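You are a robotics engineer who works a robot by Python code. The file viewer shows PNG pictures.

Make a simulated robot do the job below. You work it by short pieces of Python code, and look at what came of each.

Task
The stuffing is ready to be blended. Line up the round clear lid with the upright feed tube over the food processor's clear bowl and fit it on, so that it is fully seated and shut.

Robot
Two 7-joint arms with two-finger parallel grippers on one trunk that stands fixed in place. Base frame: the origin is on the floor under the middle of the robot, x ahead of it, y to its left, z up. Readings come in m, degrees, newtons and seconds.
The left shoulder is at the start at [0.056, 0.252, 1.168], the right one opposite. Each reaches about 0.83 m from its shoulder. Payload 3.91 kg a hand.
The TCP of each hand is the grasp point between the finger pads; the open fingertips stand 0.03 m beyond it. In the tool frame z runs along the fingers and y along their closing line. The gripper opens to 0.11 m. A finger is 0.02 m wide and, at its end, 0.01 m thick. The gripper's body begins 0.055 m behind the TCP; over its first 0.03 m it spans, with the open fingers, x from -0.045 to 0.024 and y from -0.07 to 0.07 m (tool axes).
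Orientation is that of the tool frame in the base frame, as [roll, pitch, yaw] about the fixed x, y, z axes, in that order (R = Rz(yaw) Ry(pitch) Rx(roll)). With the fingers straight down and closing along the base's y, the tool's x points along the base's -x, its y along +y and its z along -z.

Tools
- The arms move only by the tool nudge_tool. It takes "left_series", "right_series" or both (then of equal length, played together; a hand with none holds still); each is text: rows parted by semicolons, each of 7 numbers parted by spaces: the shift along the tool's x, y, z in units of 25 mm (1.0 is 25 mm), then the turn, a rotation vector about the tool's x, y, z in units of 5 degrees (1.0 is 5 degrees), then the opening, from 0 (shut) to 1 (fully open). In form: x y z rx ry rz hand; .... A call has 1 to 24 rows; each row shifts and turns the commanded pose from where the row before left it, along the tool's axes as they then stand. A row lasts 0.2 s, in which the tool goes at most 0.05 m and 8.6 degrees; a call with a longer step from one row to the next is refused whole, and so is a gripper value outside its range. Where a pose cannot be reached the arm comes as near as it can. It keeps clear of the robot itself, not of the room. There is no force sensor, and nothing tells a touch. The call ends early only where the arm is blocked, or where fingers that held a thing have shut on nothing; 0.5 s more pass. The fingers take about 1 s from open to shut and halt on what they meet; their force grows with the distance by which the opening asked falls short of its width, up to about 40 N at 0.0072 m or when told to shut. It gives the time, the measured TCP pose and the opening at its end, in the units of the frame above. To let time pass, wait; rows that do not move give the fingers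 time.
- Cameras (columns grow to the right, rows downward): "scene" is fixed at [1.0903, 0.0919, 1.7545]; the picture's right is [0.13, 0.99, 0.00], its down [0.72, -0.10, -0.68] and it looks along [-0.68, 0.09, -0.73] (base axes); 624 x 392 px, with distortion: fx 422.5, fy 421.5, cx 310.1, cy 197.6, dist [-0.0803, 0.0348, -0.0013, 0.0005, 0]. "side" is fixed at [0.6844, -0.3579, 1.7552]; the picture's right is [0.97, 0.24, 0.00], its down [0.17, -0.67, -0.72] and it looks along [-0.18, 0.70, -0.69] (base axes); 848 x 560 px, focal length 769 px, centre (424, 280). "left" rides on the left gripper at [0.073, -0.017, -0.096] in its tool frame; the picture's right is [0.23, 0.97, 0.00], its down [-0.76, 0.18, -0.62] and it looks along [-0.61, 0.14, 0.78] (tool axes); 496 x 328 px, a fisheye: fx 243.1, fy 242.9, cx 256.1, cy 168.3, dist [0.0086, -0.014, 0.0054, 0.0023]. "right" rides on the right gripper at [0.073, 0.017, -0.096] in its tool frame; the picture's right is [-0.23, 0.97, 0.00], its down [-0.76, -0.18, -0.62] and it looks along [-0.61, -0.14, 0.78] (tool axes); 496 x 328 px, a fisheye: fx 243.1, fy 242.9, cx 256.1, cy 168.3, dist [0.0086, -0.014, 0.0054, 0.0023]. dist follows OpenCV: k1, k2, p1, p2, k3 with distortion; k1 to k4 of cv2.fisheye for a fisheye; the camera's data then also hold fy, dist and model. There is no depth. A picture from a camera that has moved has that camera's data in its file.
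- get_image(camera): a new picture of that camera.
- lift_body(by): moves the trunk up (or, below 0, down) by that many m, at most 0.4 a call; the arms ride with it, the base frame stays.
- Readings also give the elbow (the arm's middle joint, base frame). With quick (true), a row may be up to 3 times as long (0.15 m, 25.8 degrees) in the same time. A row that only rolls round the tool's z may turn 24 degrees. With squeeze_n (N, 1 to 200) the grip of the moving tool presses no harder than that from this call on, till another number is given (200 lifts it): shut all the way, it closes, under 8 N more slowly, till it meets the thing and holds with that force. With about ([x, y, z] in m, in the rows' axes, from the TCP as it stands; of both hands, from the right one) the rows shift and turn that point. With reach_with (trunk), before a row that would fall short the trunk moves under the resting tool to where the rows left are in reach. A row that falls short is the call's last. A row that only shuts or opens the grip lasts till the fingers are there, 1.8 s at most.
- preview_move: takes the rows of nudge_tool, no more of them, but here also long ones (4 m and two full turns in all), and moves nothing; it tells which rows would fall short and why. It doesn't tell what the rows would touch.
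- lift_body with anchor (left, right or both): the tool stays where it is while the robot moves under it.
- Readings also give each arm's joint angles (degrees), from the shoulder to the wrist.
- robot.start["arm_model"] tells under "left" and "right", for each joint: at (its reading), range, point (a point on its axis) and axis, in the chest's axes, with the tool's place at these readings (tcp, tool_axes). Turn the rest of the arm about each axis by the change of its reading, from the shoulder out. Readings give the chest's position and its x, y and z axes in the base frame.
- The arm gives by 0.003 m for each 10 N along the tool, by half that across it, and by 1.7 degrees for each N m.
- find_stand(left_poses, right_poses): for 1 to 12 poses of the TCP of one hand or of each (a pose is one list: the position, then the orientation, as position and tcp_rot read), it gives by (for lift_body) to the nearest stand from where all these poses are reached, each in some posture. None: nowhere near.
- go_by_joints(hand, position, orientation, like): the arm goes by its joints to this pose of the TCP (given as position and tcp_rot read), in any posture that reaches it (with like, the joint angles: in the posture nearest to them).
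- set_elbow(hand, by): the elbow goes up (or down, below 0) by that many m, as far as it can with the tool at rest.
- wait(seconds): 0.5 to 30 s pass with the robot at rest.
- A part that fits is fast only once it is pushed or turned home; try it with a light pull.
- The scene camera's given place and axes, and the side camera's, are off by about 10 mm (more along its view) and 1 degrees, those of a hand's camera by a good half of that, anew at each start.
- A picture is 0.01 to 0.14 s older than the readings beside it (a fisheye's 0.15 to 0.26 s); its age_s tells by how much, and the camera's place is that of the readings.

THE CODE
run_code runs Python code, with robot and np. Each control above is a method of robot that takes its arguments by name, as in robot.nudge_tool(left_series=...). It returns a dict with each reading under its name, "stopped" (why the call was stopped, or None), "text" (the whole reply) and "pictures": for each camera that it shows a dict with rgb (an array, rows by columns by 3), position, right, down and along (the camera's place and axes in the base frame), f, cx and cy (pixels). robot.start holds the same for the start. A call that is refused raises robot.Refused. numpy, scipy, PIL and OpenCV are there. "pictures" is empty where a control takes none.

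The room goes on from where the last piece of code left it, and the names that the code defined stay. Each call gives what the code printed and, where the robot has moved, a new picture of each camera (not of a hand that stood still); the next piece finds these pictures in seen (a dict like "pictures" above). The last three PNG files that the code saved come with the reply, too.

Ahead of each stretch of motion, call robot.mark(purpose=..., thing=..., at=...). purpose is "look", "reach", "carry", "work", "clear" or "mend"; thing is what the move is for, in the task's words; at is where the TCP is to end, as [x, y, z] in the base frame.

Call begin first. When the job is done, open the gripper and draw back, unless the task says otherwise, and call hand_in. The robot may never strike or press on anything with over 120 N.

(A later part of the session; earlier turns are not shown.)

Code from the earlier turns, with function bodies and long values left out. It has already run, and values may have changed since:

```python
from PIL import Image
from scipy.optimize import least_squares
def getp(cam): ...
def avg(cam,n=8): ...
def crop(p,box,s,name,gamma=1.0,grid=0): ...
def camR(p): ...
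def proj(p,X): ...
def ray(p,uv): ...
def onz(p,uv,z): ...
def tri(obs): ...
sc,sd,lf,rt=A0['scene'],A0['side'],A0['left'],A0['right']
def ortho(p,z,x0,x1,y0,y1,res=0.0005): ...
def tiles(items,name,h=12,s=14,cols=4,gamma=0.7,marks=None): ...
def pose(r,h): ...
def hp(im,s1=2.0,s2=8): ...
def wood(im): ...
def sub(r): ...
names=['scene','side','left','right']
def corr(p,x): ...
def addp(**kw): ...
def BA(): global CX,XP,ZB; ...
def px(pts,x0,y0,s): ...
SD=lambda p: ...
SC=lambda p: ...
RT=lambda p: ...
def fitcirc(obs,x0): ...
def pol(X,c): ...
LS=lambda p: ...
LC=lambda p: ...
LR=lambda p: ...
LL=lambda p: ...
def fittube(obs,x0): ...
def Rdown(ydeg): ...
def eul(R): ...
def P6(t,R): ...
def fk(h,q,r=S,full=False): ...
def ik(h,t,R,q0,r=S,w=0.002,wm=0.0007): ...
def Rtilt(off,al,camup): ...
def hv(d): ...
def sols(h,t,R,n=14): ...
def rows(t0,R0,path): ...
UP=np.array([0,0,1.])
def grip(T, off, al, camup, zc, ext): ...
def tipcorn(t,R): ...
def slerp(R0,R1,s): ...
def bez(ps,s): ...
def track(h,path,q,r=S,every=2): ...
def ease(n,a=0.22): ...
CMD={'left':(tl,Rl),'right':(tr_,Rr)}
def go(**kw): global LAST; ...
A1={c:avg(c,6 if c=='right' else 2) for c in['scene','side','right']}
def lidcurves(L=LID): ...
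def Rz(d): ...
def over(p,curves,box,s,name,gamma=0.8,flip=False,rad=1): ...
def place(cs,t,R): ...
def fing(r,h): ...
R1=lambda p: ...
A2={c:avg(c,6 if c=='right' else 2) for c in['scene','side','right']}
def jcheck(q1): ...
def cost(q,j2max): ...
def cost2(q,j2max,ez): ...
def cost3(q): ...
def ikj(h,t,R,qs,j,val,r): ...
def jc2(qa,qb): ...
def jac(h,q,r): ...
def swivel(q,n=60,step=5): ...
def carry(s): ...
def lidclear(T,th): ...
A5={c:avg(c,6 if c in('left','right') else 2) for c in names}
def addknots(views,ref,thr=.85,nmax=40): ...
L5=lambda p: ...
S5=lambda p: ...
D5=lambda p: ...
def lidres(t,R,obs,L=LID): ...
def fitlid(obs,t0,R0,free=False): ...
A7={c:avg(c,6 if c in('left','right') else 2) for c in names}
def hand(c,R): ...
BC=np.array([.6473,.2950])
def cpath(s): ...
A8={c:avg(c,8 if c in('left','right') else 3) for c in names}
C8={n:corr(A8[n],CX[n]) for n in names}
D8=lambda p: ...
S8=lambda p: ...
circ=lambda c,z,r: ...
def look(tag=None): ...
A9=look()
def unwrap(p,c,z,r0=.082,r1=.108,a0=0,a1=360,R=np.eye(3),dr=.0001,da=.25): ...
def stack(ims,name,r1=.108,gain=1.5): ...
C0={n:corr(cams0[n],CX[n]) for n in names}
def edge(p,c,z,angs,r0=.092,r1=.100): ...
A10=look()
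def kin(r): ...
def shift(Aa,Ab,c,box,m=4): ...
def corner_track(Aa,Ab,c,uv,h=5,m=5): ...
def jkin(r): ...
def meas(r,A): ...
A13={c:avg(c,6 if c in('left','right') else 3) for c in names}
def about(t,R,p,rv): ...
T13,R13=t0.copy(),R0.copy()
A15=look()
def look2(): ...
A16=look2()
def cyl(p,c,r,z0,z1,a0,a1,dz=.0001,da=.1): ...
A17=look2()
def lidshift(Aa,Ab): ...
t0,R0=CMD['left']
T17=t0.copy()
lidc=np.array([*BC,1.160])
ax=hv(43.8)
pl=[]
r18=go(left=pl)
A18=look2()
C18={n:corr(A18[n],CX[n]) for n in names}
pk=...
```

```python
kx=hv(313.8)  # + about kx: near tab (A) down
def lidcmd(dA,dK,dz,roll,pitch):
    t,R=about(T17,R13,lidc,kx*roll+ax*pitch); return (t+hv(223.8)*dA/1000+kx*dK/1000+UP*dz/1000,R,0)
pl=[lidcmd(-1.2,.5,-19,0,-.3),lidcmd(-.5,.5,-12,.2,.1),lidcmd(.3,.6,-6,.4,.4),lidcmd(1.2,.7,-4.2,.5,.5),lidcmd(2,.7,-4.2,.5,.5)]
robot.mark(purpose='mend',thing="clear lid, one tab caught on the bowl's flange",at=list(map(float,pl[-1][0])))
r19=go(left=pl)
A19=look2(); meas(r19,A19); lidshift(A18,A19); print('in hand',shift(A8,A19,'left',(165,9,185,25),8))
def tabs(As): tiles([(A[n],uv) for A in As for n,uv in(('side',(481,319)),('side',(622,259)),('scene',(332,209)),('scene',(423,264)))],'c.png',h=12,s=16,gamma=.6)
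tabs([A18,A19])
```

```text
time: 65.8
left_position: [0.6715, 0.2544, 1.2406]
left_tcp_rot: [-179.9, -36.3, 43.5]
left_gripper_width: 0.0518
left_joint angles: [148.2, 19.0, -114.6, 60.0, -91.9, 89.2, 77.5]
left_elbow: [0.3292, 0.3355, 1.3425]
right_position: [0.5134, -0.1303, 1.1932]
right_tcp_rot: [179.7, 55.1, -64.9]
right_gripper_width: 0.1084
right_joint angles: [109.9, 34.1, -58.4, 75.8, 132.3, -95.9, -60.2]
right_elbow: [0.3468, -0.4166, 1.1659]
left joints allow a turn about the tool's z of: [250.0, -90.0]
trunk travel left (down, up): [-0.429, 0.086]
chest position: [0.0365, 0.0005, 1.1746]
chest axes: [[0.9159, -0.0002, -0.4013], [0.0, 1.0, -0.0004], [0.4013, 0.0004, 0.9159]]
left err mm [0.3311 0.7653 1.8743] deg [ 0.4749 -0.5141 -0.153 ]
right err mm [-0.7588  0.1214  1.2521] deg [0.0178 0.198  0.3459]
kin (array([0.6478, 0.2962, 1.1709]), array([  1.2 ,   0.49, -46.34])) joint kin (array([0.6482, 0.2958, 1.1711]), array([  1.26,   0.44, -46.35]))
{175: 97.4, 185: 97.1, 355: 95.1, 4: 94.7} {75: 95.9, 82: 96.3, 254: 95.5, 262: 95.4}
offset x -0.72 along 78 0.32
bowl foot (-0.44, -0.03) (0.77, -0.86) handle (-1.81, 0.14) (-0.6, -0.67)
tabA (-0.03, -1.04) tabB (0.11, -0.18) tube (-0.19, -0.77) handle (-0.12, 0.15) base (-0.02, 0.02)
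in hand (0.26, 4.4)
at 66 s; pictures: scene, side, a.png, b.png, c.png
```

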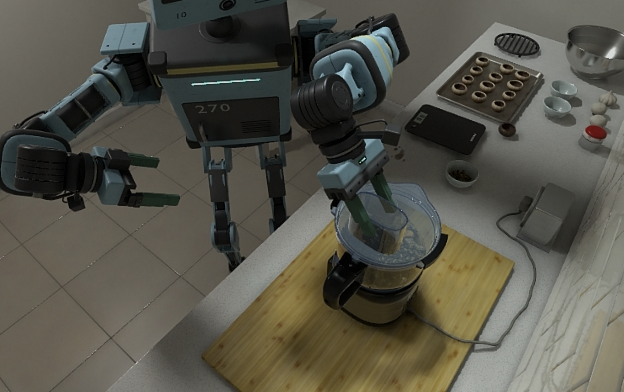

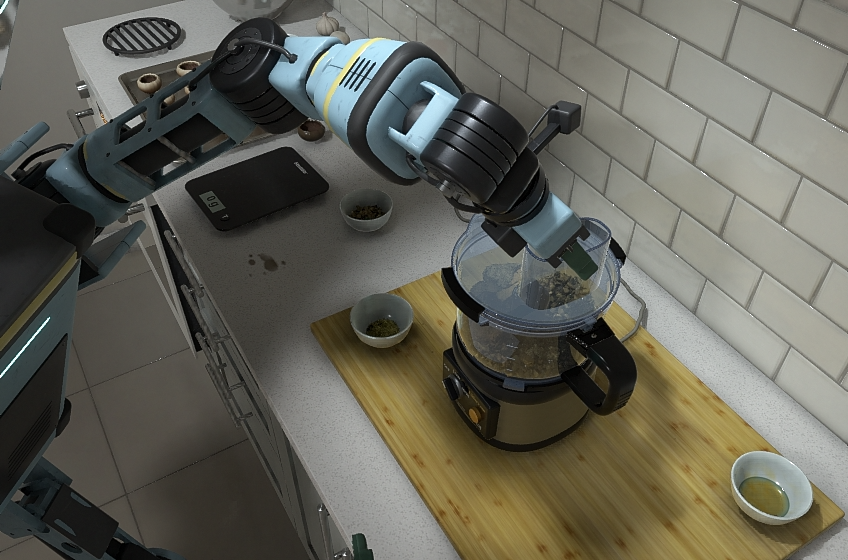

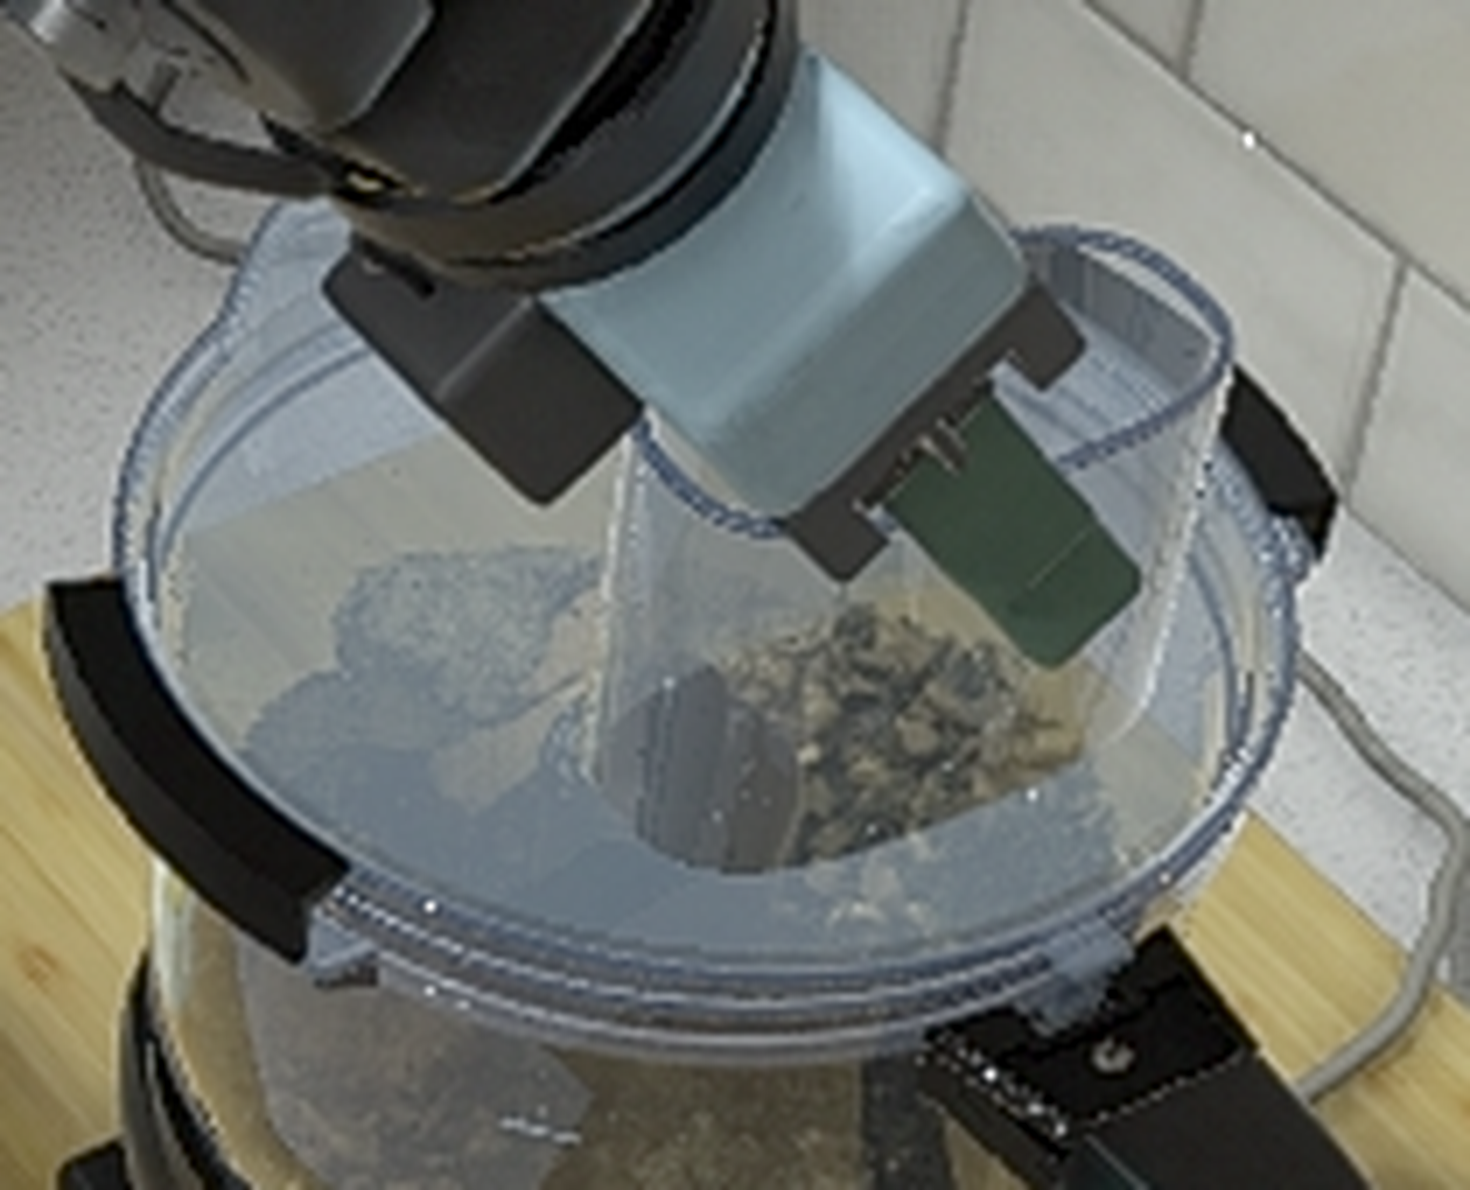

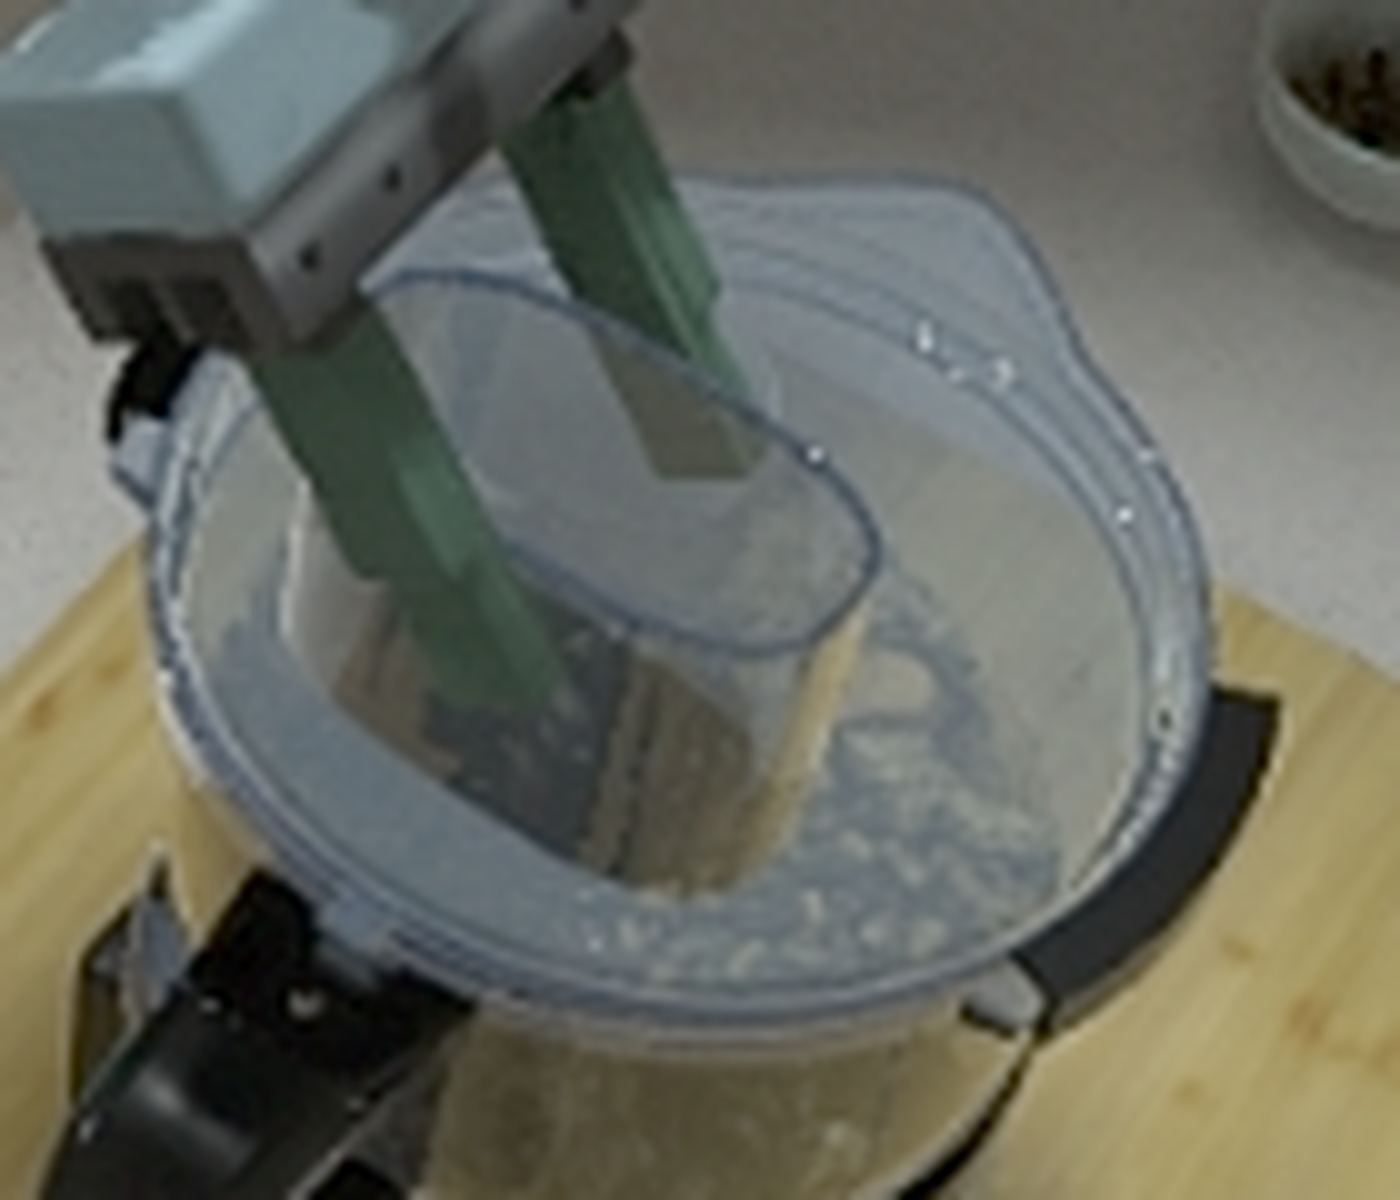

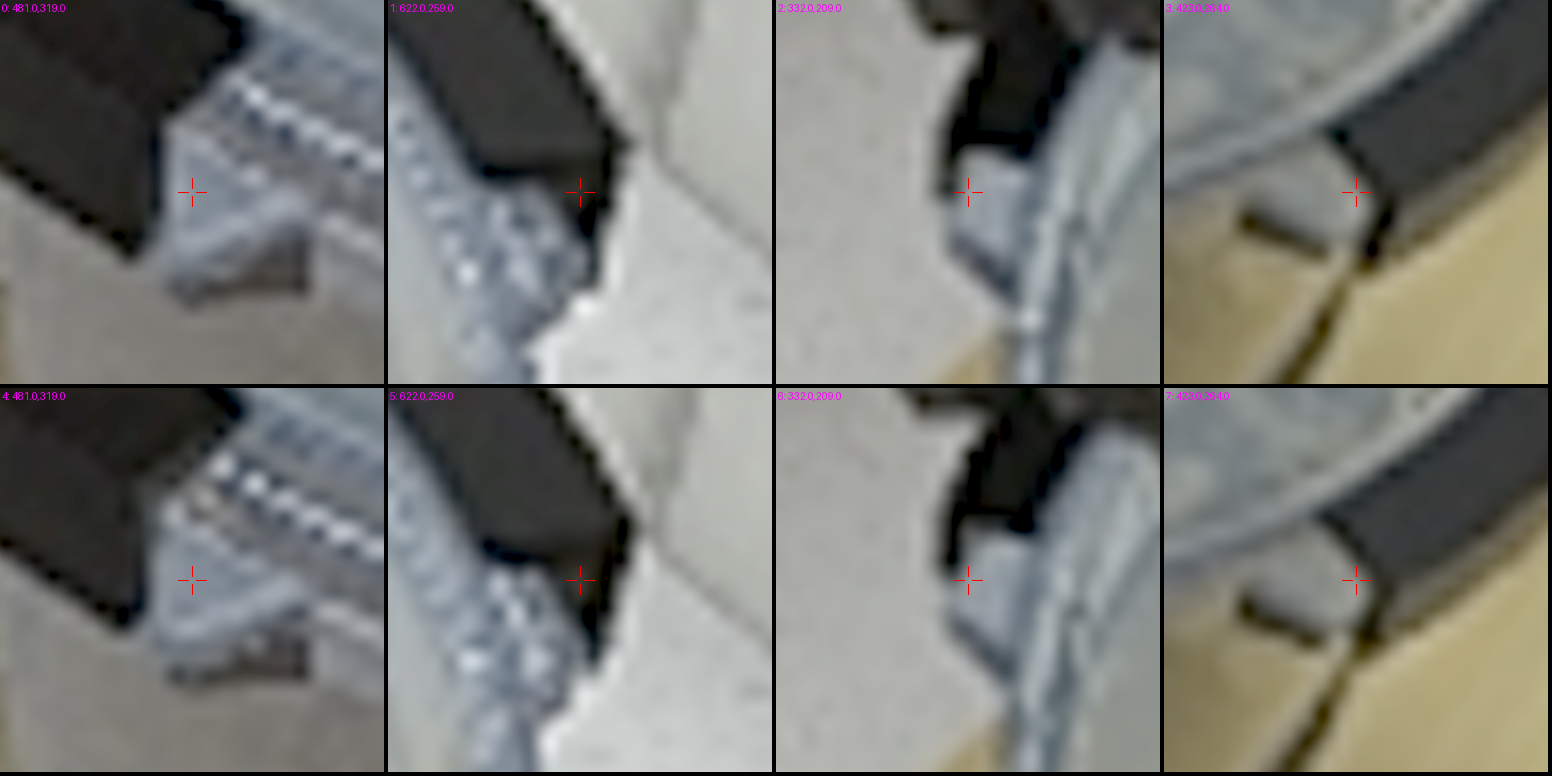

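```python
pl=[lidcmd(2.2,1.5,-4.2,.5,.3),lidcmd(2.4,2.3,-4.3,.5,0),lidcmd(2.5,2.7,-4.4,.5,-.2)]
r20=go(left=pl)
A20=look2(); meas(r20,A20); lidshift(A18,A20); print('in hand',shift(A8,A20,'left',(165,9,185,25),8)); tabs([A19,A20])
def bowlpose(A):
    # planar shift of the bowl from patches, against the picture before any touch
    pats=[('side',(610,345,642,385),[.765,.175,1.14]),('side',(590,392,632,418),[.762,.178,1.075]),('side',(502,377,529,392),[.615,.205,1.045]),('side',(560,362,580,385),[.70,.222,1.075]),
          ('scene',(321,295,345,313),[.765,.172,1.08]),('scene',(320,268,336,290),[.745,.178,1.14])]
    ob=[(c,np.array(X),shift(A8,A,c,b,4)) for c,b,X in pats]
    def xe(A,c,box):
        x0,y0,x1,y1=box; g=np.abs(np.gradient(A[c]['flt'][y0:y1,x0:x1,2].mean(0)))**2; return (g*np.arange(len(g))).sum()/g.sum()
    def f(x):
        r=[]
        for c,X,s in ob:
            if s is None: continue
            X2=np.r_[BC,0]+Rz(x[2])@(X-np.r_[BC,0])+np.r_[x[:2]/1000,0]; r+=list(proj(C8[c],X2)[0]-proj(C8[c],X)[0]-s)
        return r
    s=least_squares(f,[0,0,0],loss='soft_l1',f_scale=.15); return np.round(s.x,2),round(float(np.std(s.fun)),2),'wall px',round(xe(A,'side',(452,313,461,320))-xe(A8,'side',(452,313,461,320)),2),round(xe(A,'scene',(332,242,340,248))-xe(A8,'scene',(332,242,340,248)),2)
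for A in(A15,A17,A18,A19,A20): print(bowlpose(A))
```

```text
time: 66.6
left_position: [0.6714, 0.2545, 1.2407]
left_tcp_rot: [179.9, -36.1, 43.7]
left_gripper_width: 0.0518
left_joint angles: [148.1, 19.0, -114.5, 60.0, -91.9, 89.2, 77.6]
left_elbow: [0.3292, 0.3355, 1.3425]
right_position: [0.5133, -0.1302, 1.1928]
right_tcp_rot: [179.7, 55.1, -64.9]
right_gripper_width: 0.1084
right_joint angles: [109.8, 34.1, -58.5, 75.8, 132.3, -95.9, -60.3]
right_elbow: [0.345, -0.4159, 1.1639]
left joints allow a turn about the tool's z of: [250.0, -90.0]
trunk travel left (down, up): [-0.429, 0.086]
chest position: [0.0362, 0.0007, 1.1747]
chest axes: [[0.9161, -0.0002, -0.4009], [0.0, 1.0, -0.0005], [0.4009, 0.0005, 0.9161]]
left err mm [-0.0867  1.9225  1.6225] deg [ 0.7259  0.0036 -0.064 ]
right err mm [-0.8588  0.2214  0.8521] deg [0.0178 0.198  0.3459]
kin (array([0.6476, 0.2959, 1.1709]), array([  1.  ,   0.33, -46.26])) joint kin (array([0.6483, 0.2951, 1.1703]), array([  1.16,   0.37, -46.32]))
{175: 97.3, 185: 97.0, 355: 95.1, 4: 95.2} {75: 95.9, 82: 96.2, 254: 95.5, 262: 95.8}
offset x -0.55 along 78 0.2
bowl foot (-0.46, -0.02) (0.78, -0.86) handle (-1.82, 0.16) (-0.62, -0.69)
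tabA (-0.03, -0.78) tabB (0.05, -0.2) tube (-0.24, -0.68) handle (-0.14, 0.19) base (-0.03, 0.02)
in hand (0.23, 4.29)
(array([-0.37,  0.21, -0.13]), 0.12, 'wall px', np.float64(-0.07), np.float64(-0.5))
(array([-0.89,  0.03, -0.12]), 0.25, 'wall px', np.float64(0.23), np.float64(-0.33))
(array([-1.02,  0.12, -0.33]), 0.21, 'wall px', np.float64(0.46), np.float64(-0.08))
(array([-1.05,  0.  , -0.39]), 0.27, 'wall px', np.float64(0.42), np.float64(-0.09))
(array([-1.01,  0.02, -0.42]), 0.29, 'wall px', np.float64(0.45), np.float64(-0.11))
at 67 s; pictures: scene, side, a.png, b.png, c.png
```

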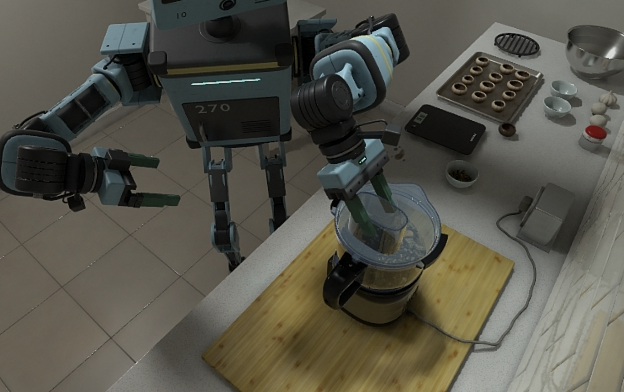

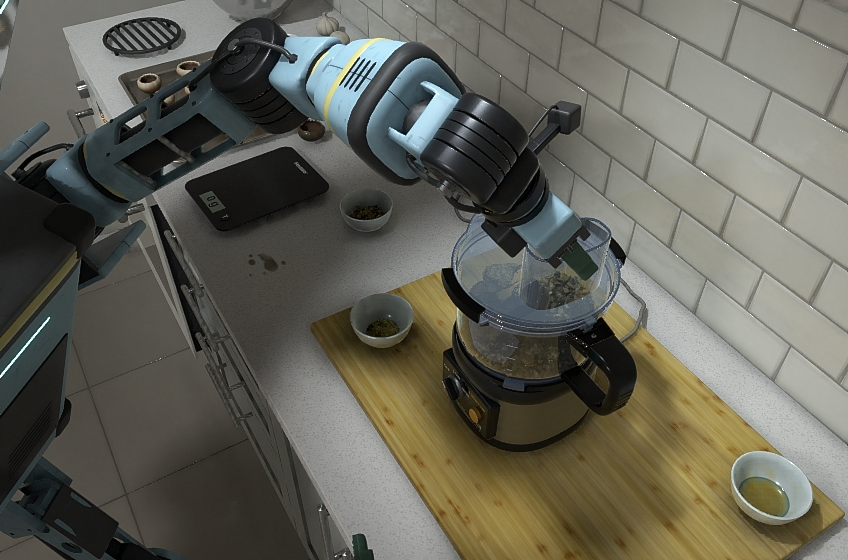

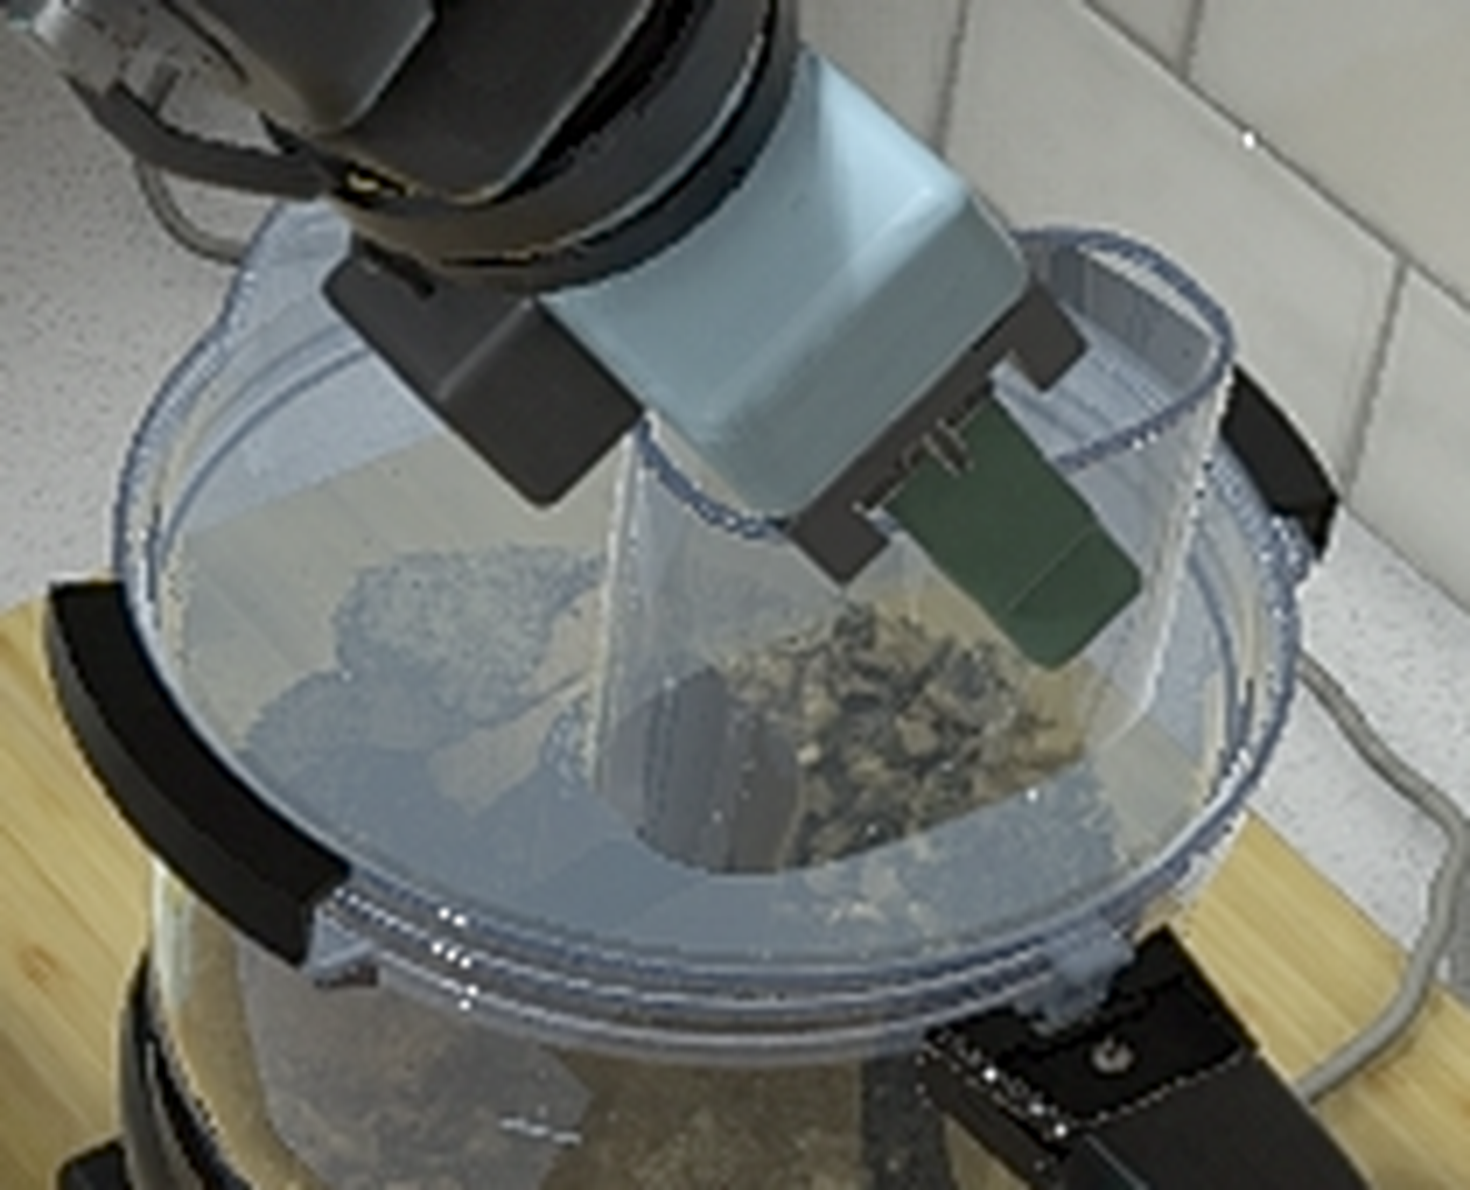

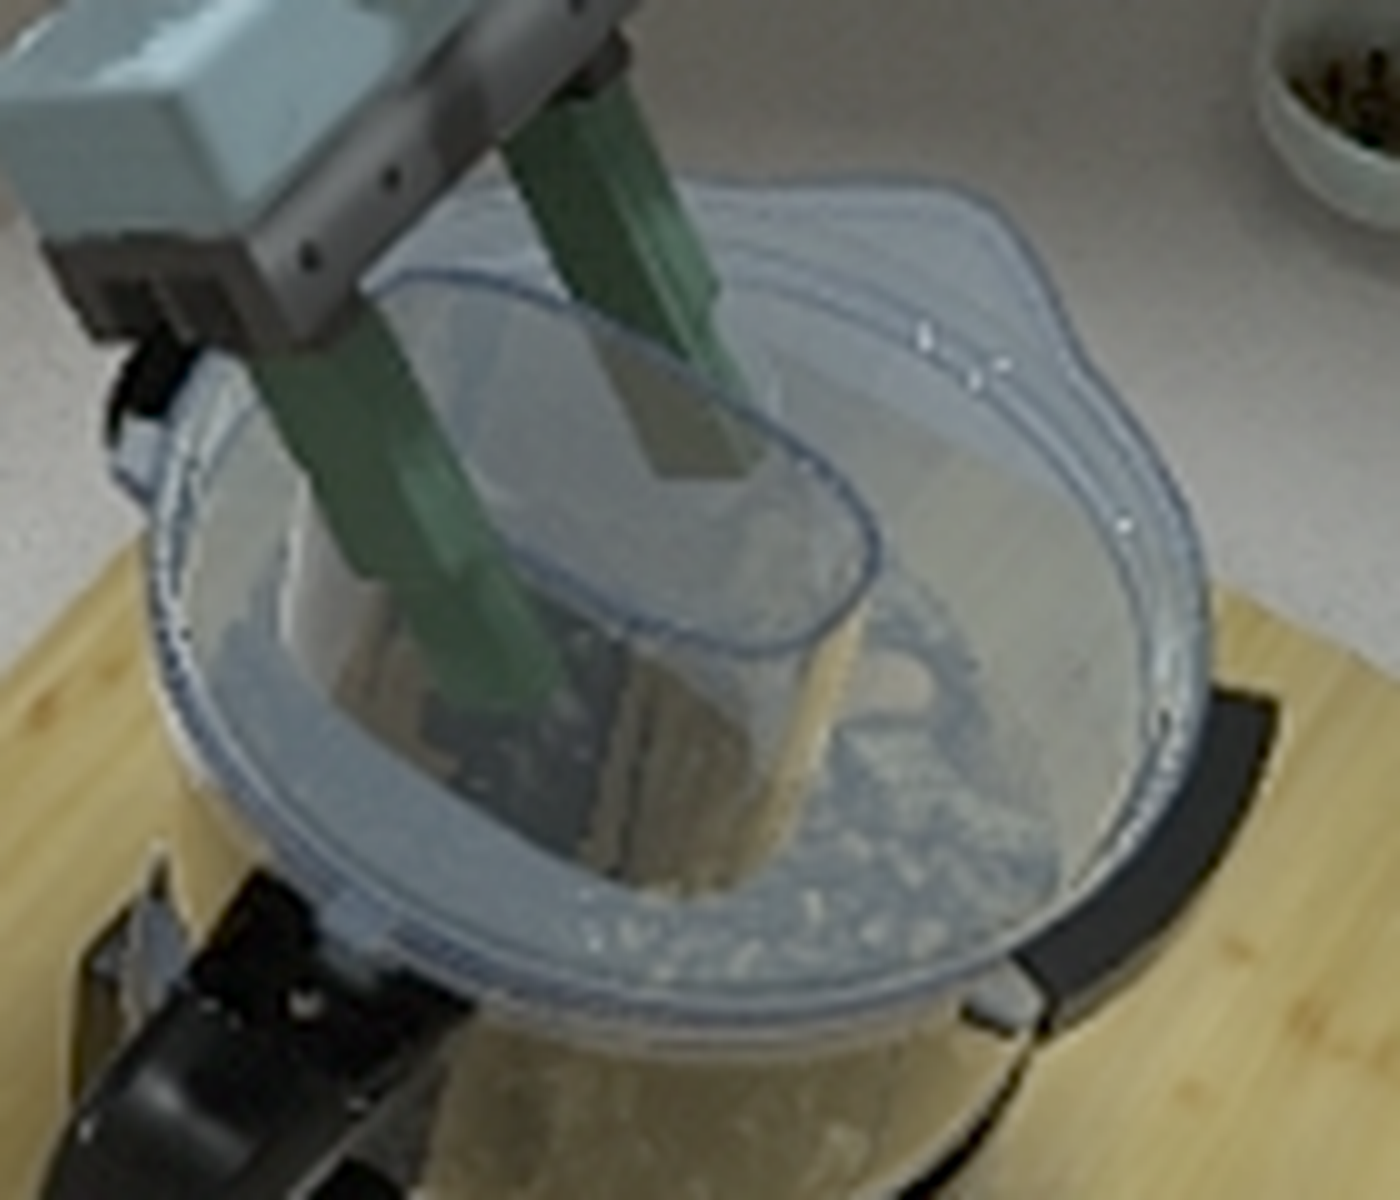

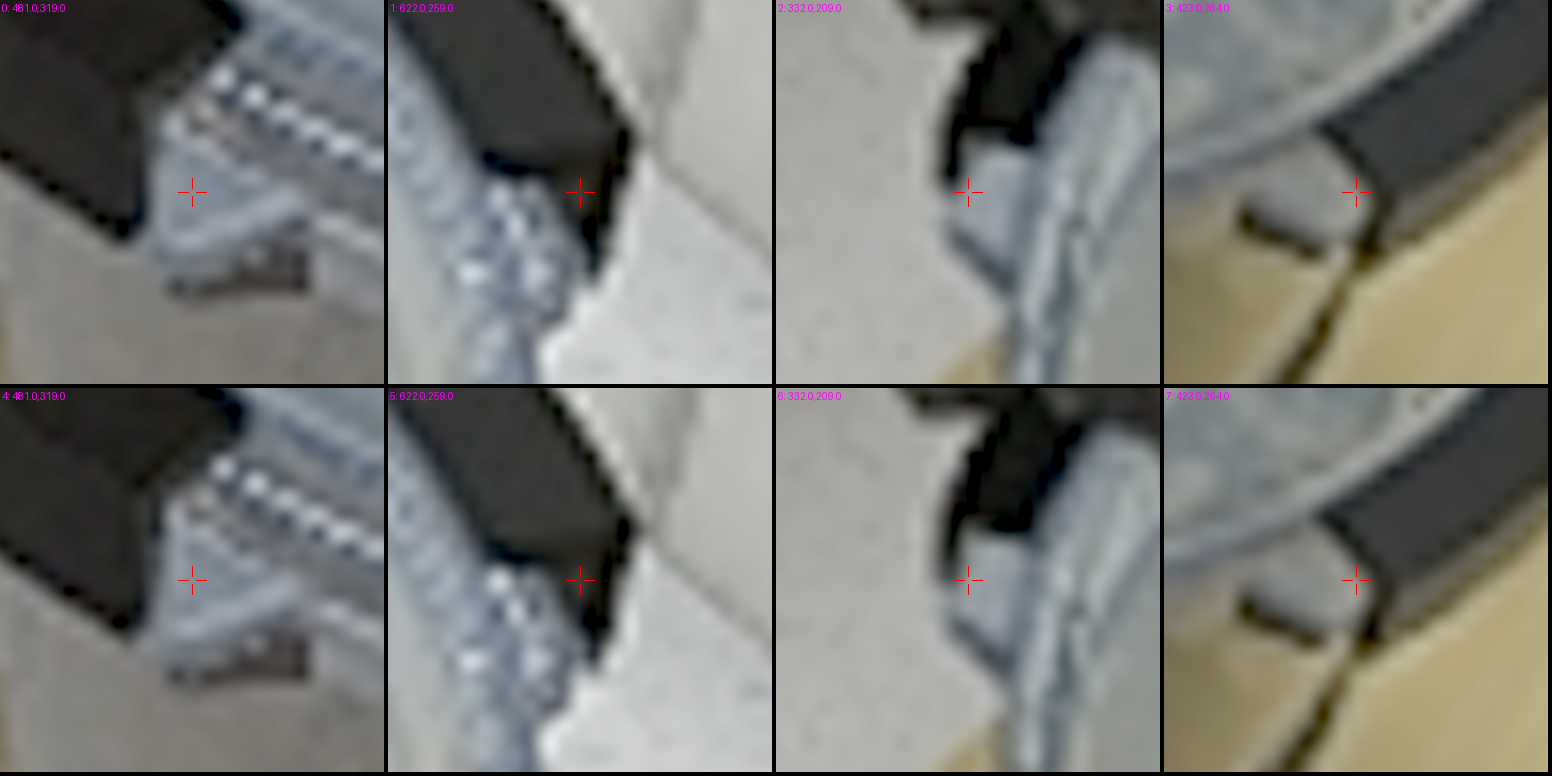

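```python
pl=[lidcmd(4,2.3,-4.4,.5,0),lidcmd(5.3,2,-4.6,.5,.1),lidcmd(5.8,2,-5.2,.8,.2),lidcmd(5.8,2,-6.4,1.4,.2),lidcmd(5.8,2,-7.8,2.0,.2),lidcmd(5.5,2,-9.3,2.4,.2),lidcmd(5,1.8,-11,2.5,.2),lidcmd(4.5,1.6,-12,2.5,.2)]
robot.mark(purpose='work',thing="clear lid, pressed home on the bowl",at=list(map(float,pl[-1][0])))
r21=go(left=pl)
A21=look2(); meas(r21,A21); lidshift(A18,A21); print('in hand',shift(A8,A21,'left',(165,9,185,25),9)); tabs([A20,A21]); print(bowlpose(A21))
```

```text
time: 68.4
left_position: [0.6668, 0.2509, 1.2408]
left_tcp_rot: [180.0, -38.0, 43.7]
left_gripper_width: 0.0518
left_joint angles: [149.7, 18.8, -116.8, 62.4, -91.6, 88.2, 79.8]
left_elbow: [0.329, 0.3311, 1.345]
right_position: [0.5129, -0.1306, 1.193]
right_tcp_rot: [179.8, 55.2, -64.8]
right_gripper_width: 0.1084
right_joint angles: [109.8, 34.1, -58.5, 75.8, 132.3, -95.9, -60.3]
right_elbow: [0.3456, -0.4164, 1.163]
left joints allow a turn about the tool's z of: [250.0, -90.0]
trunk travel left (down, up): [-0.429, 0.086]
chest position: [0.0362, 0.0, 1.1751]
chest axes: [[0.9159, 0.0, -0.4014], [0.0, 1.0, -0.0001], [0.4014, 0.0001, 0.9159]]
left err mm [-0.7925  1.3383 10.0152] deg [ 0.424  -0.1471  0.0016]
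right err mm [-1.2588 -0.1786  1.0521] deg [0.1326 0.1885 0.364 ]
kin (array([0.6445, 0.294 , 1.1714]), array([  2.9 ,   0.4 , -46.19])) joint kin (array([0.6462, 0.2932, 1.1724]), array([  2.95,   0.36, -46.05]))
{175: 99.4, 185: 99.9, 355: 92.5, 4: 92.1} {75: 92.8, 82: 93.2, 254: 93.5, 262: 99.4}
offset x -3.23 along 78 -1.73
bowl foot (-2.14, 0.77) (-0.13, -1.85) handle None (-2.73, -2.32)
tabA (-3.18, 1.32) tabB (-1.93, -2.06) tube (-3.95, -0.05) handle (-2.88, 1.73) base (-1.09, 0.48)
in hand (1.34, 5.01)
(array([-1.43, -1.74, -1.27]), 0.46, 'wall px', np.float64(-0.69), np.float64(-1.45))
at 69 s; pictures: scene, left, side, a.png, b.png, c.png
```

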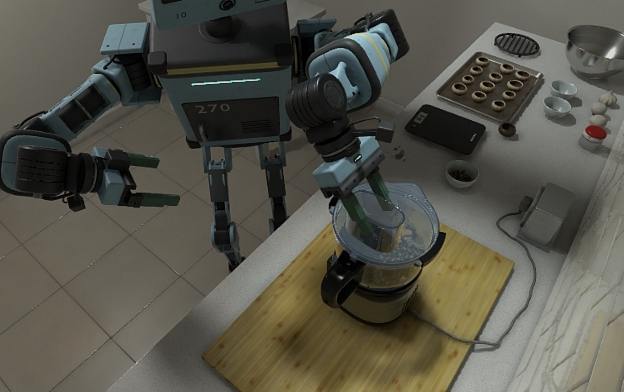

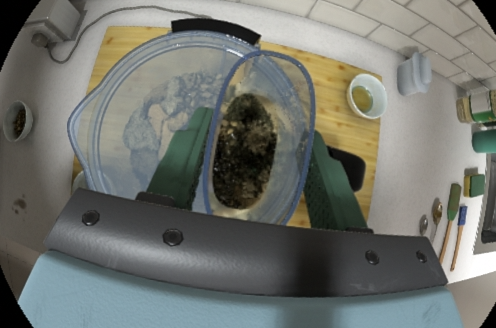

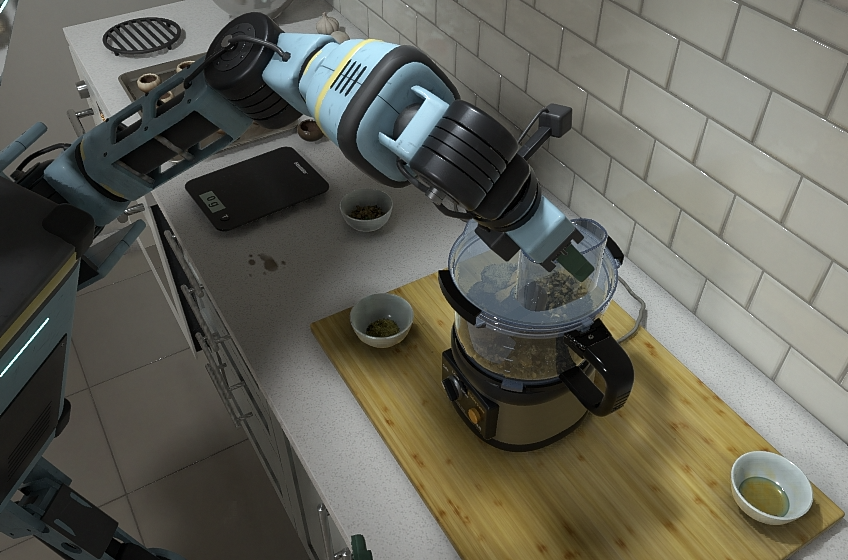

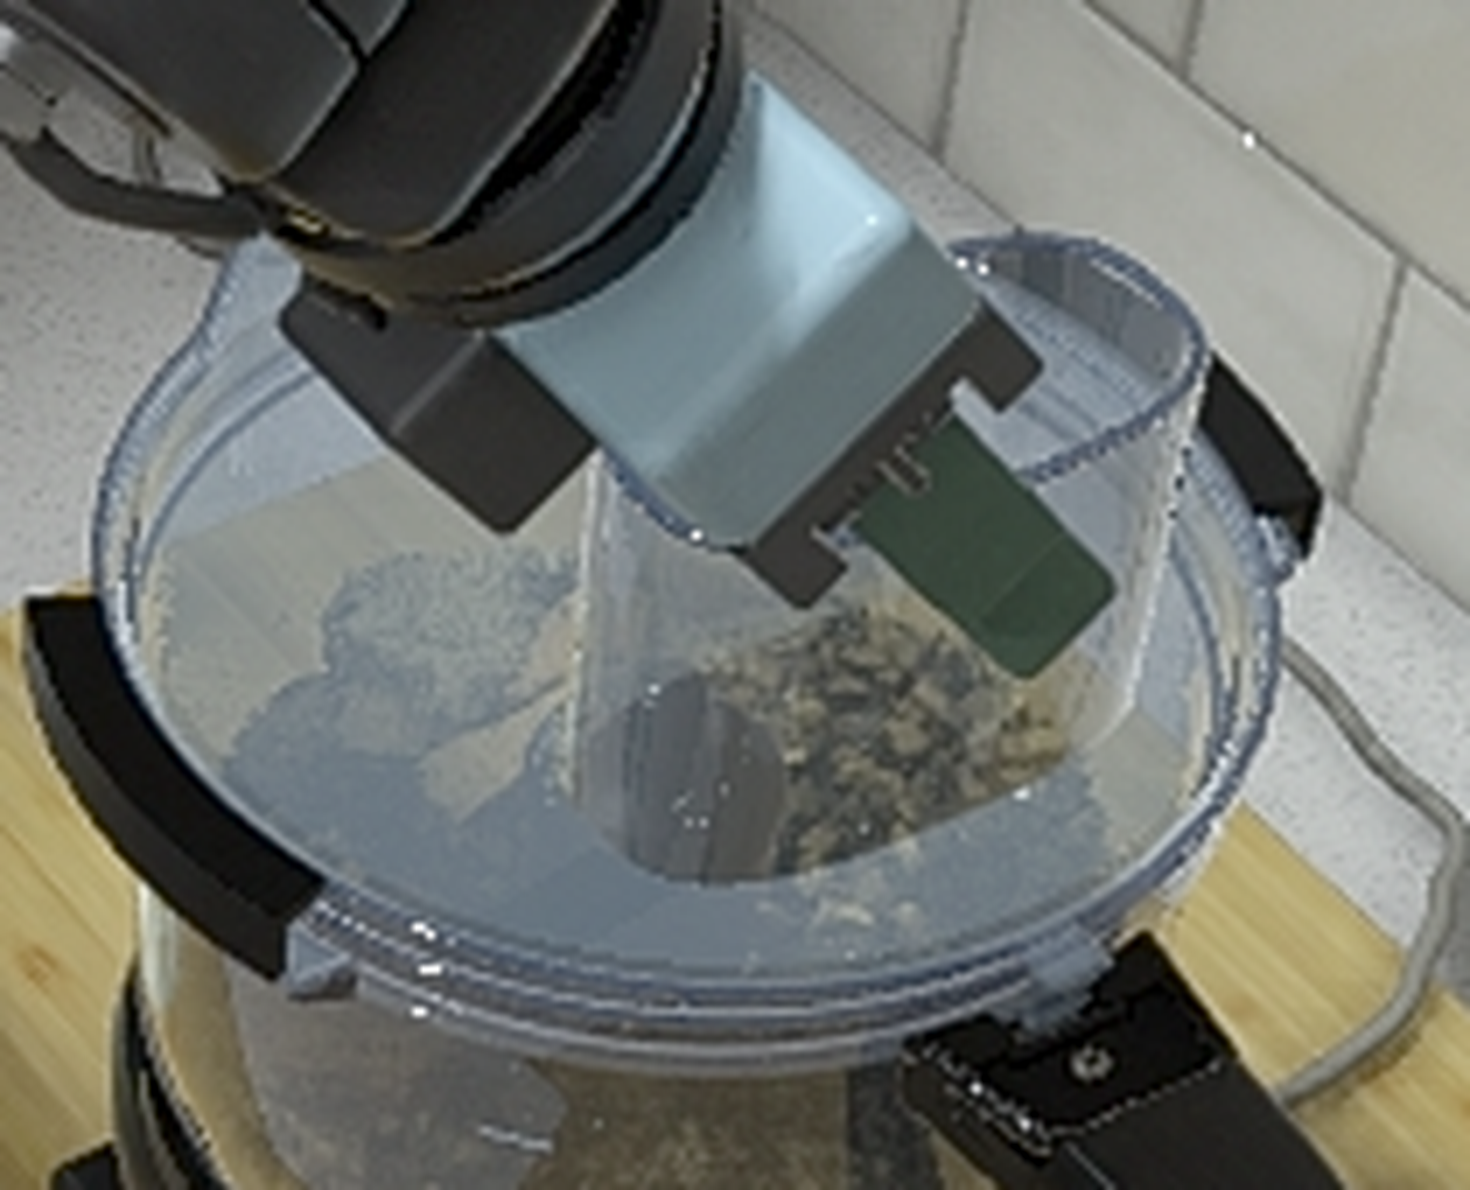

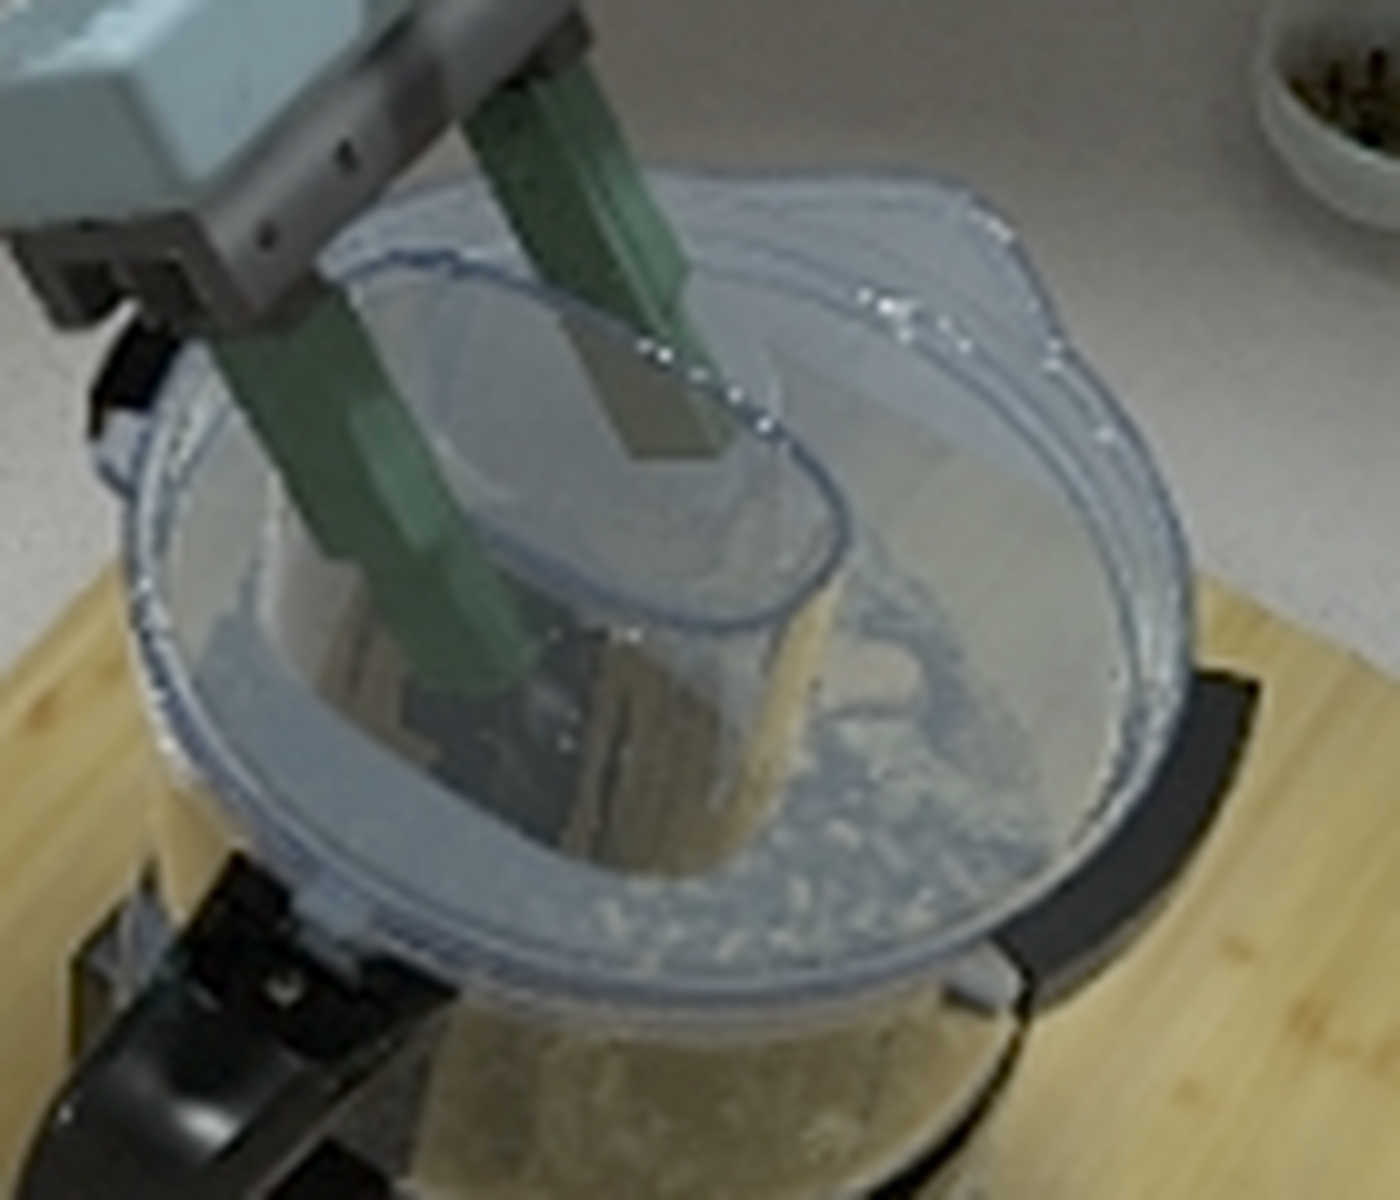

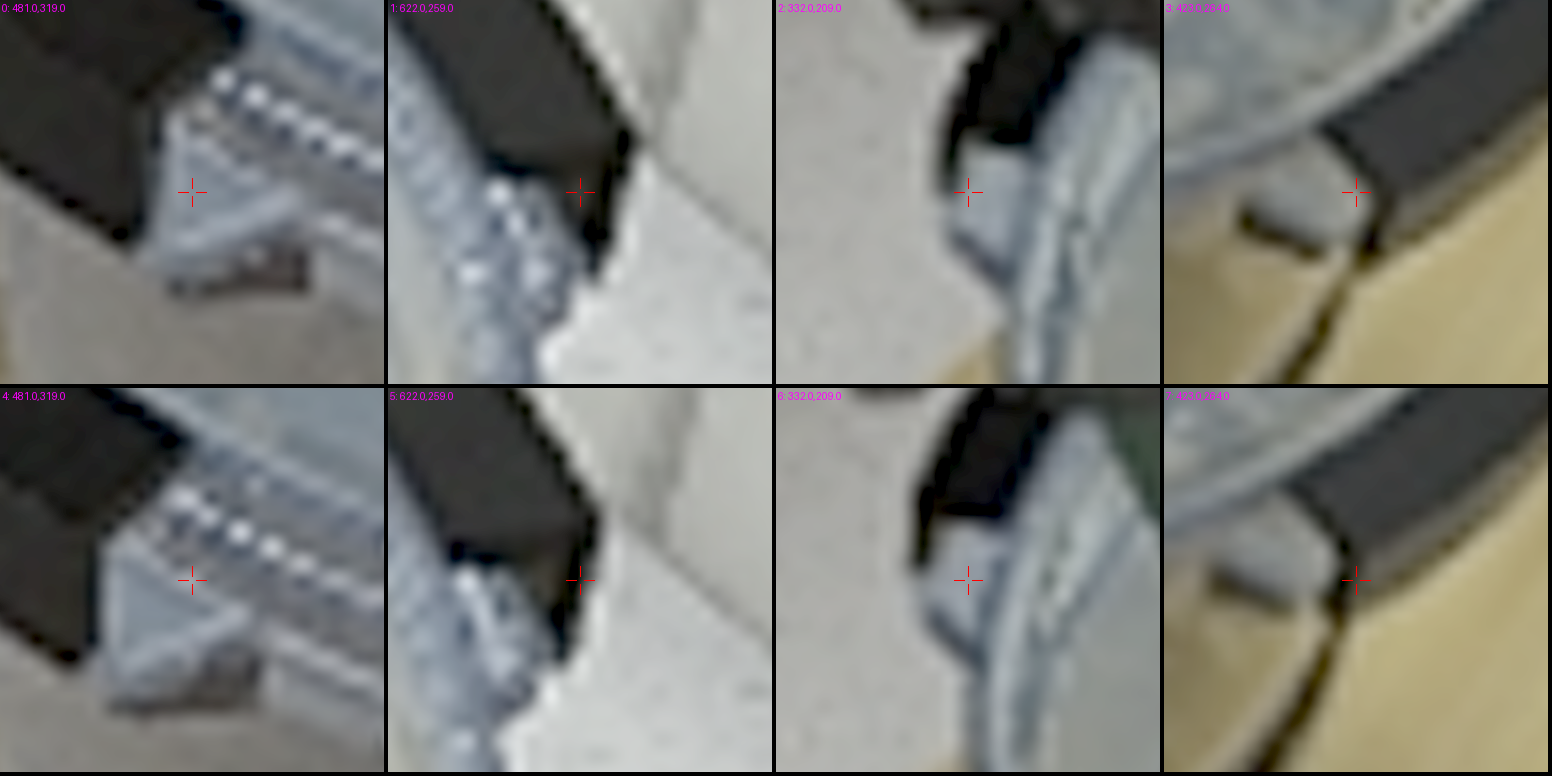

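```python
pl=[lidcmd(3.5,1.4,-10,2.2,.3),lidcmd(2,1.2,-7,1.8,.4),lidcmd(.5,1.2,-4.2,1.6,.5),lidcmd(-1,1.2,-3.3,1.6,.5),lidcmd(-2.8,1.5,-3.3,1.6,.5),lidcmd(-4,1.8,-3.3,1.6,.5)]
robot.mark(purpose='mend',thing="clear lid, caught on one side",at=list(map(float,pl[-1][0])))
r22=go(left=pl)
A22=look2(); meas(r22,A22); lidshift(A18,A22); print('in hand',shift(A8,A22,'left',(165,9,185,25),9)); tabs([A20,A22]); print(bowlpose(A22))
```

```text
time: 70.3
left_position: [0.6731, 0.2553, 1.2403]
left_tcp_rot: [-179.6, -36.8, 43.5]
left_gripper_width: 0.0518
left_joint angles: [148.9, 18.2, -116.5, 59.5, -90.8, 88.5, 77.5]
left_elbow: [0.3291, 0.3307, 1.3408]
right_position: [0.5121, -0.1296, 1.1934]
right_tcp_rot: [179.9, 55.1, -64.9]
right_gripper_width: 0.1084
right_joint angles: [110.0, 34.1, -58.4, 75.8, 132.3, -95.9, -60.2]
right_elbow: [0.3476, -0.4148, 1.1653]
left joints allow a turn about the tool's z of: [250.0, -90.0]
trunk travel left (down, up): [-0.429, 0.086]
chest position: [0.0361, -0.0003, 1.175]
chest axes: [[0.9158, 0.0001, -0.4016], [0.0, 1.0, 0.0002], [0.4016, -0.0001, 0.9158]]
left err mm [-2.0098 -0.5909  0.8702] deg [0.2333 0.0842 0.0312]
right err mm [-2.0588  0.8214  1.4521] deg [0.0663 0.0942 0.182 ]
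kin (array([0.6495, 0.2976, 1.1709]), array([  1.7 ,   0.73, -46.16])) joint kin (array([0.6493, 0.2961, 1.1722]), array([  1.75,   0.73, -46.09]))
{175: 97.1, 185: 96.6, 355: 95.3, 4: 95.1} {75: 95.5, 82: 95.7, 254: 95.6, 262: 96.0}
offset x -0.38 along 78 -0.1
bowl foot (-0.72, -0.1) (-0.36, -0.34) handle (-1.83, 0.87) (-1.03, -1.01)
tabA (0.09, -1.28) tabB (-0.05, -0.08) tube (0.75, 0.11) handle (-0.17, 0.77) base (-0.05, 0.05)
in hand (1.35, 5.14)
(array([-0.96, -0.37, -0.56]), 0.44, 'wall px', np.float64(0.42), np.float64(0.42))
at 71 s; pictures: scene, left, side, a.png, b.png, c.png
```

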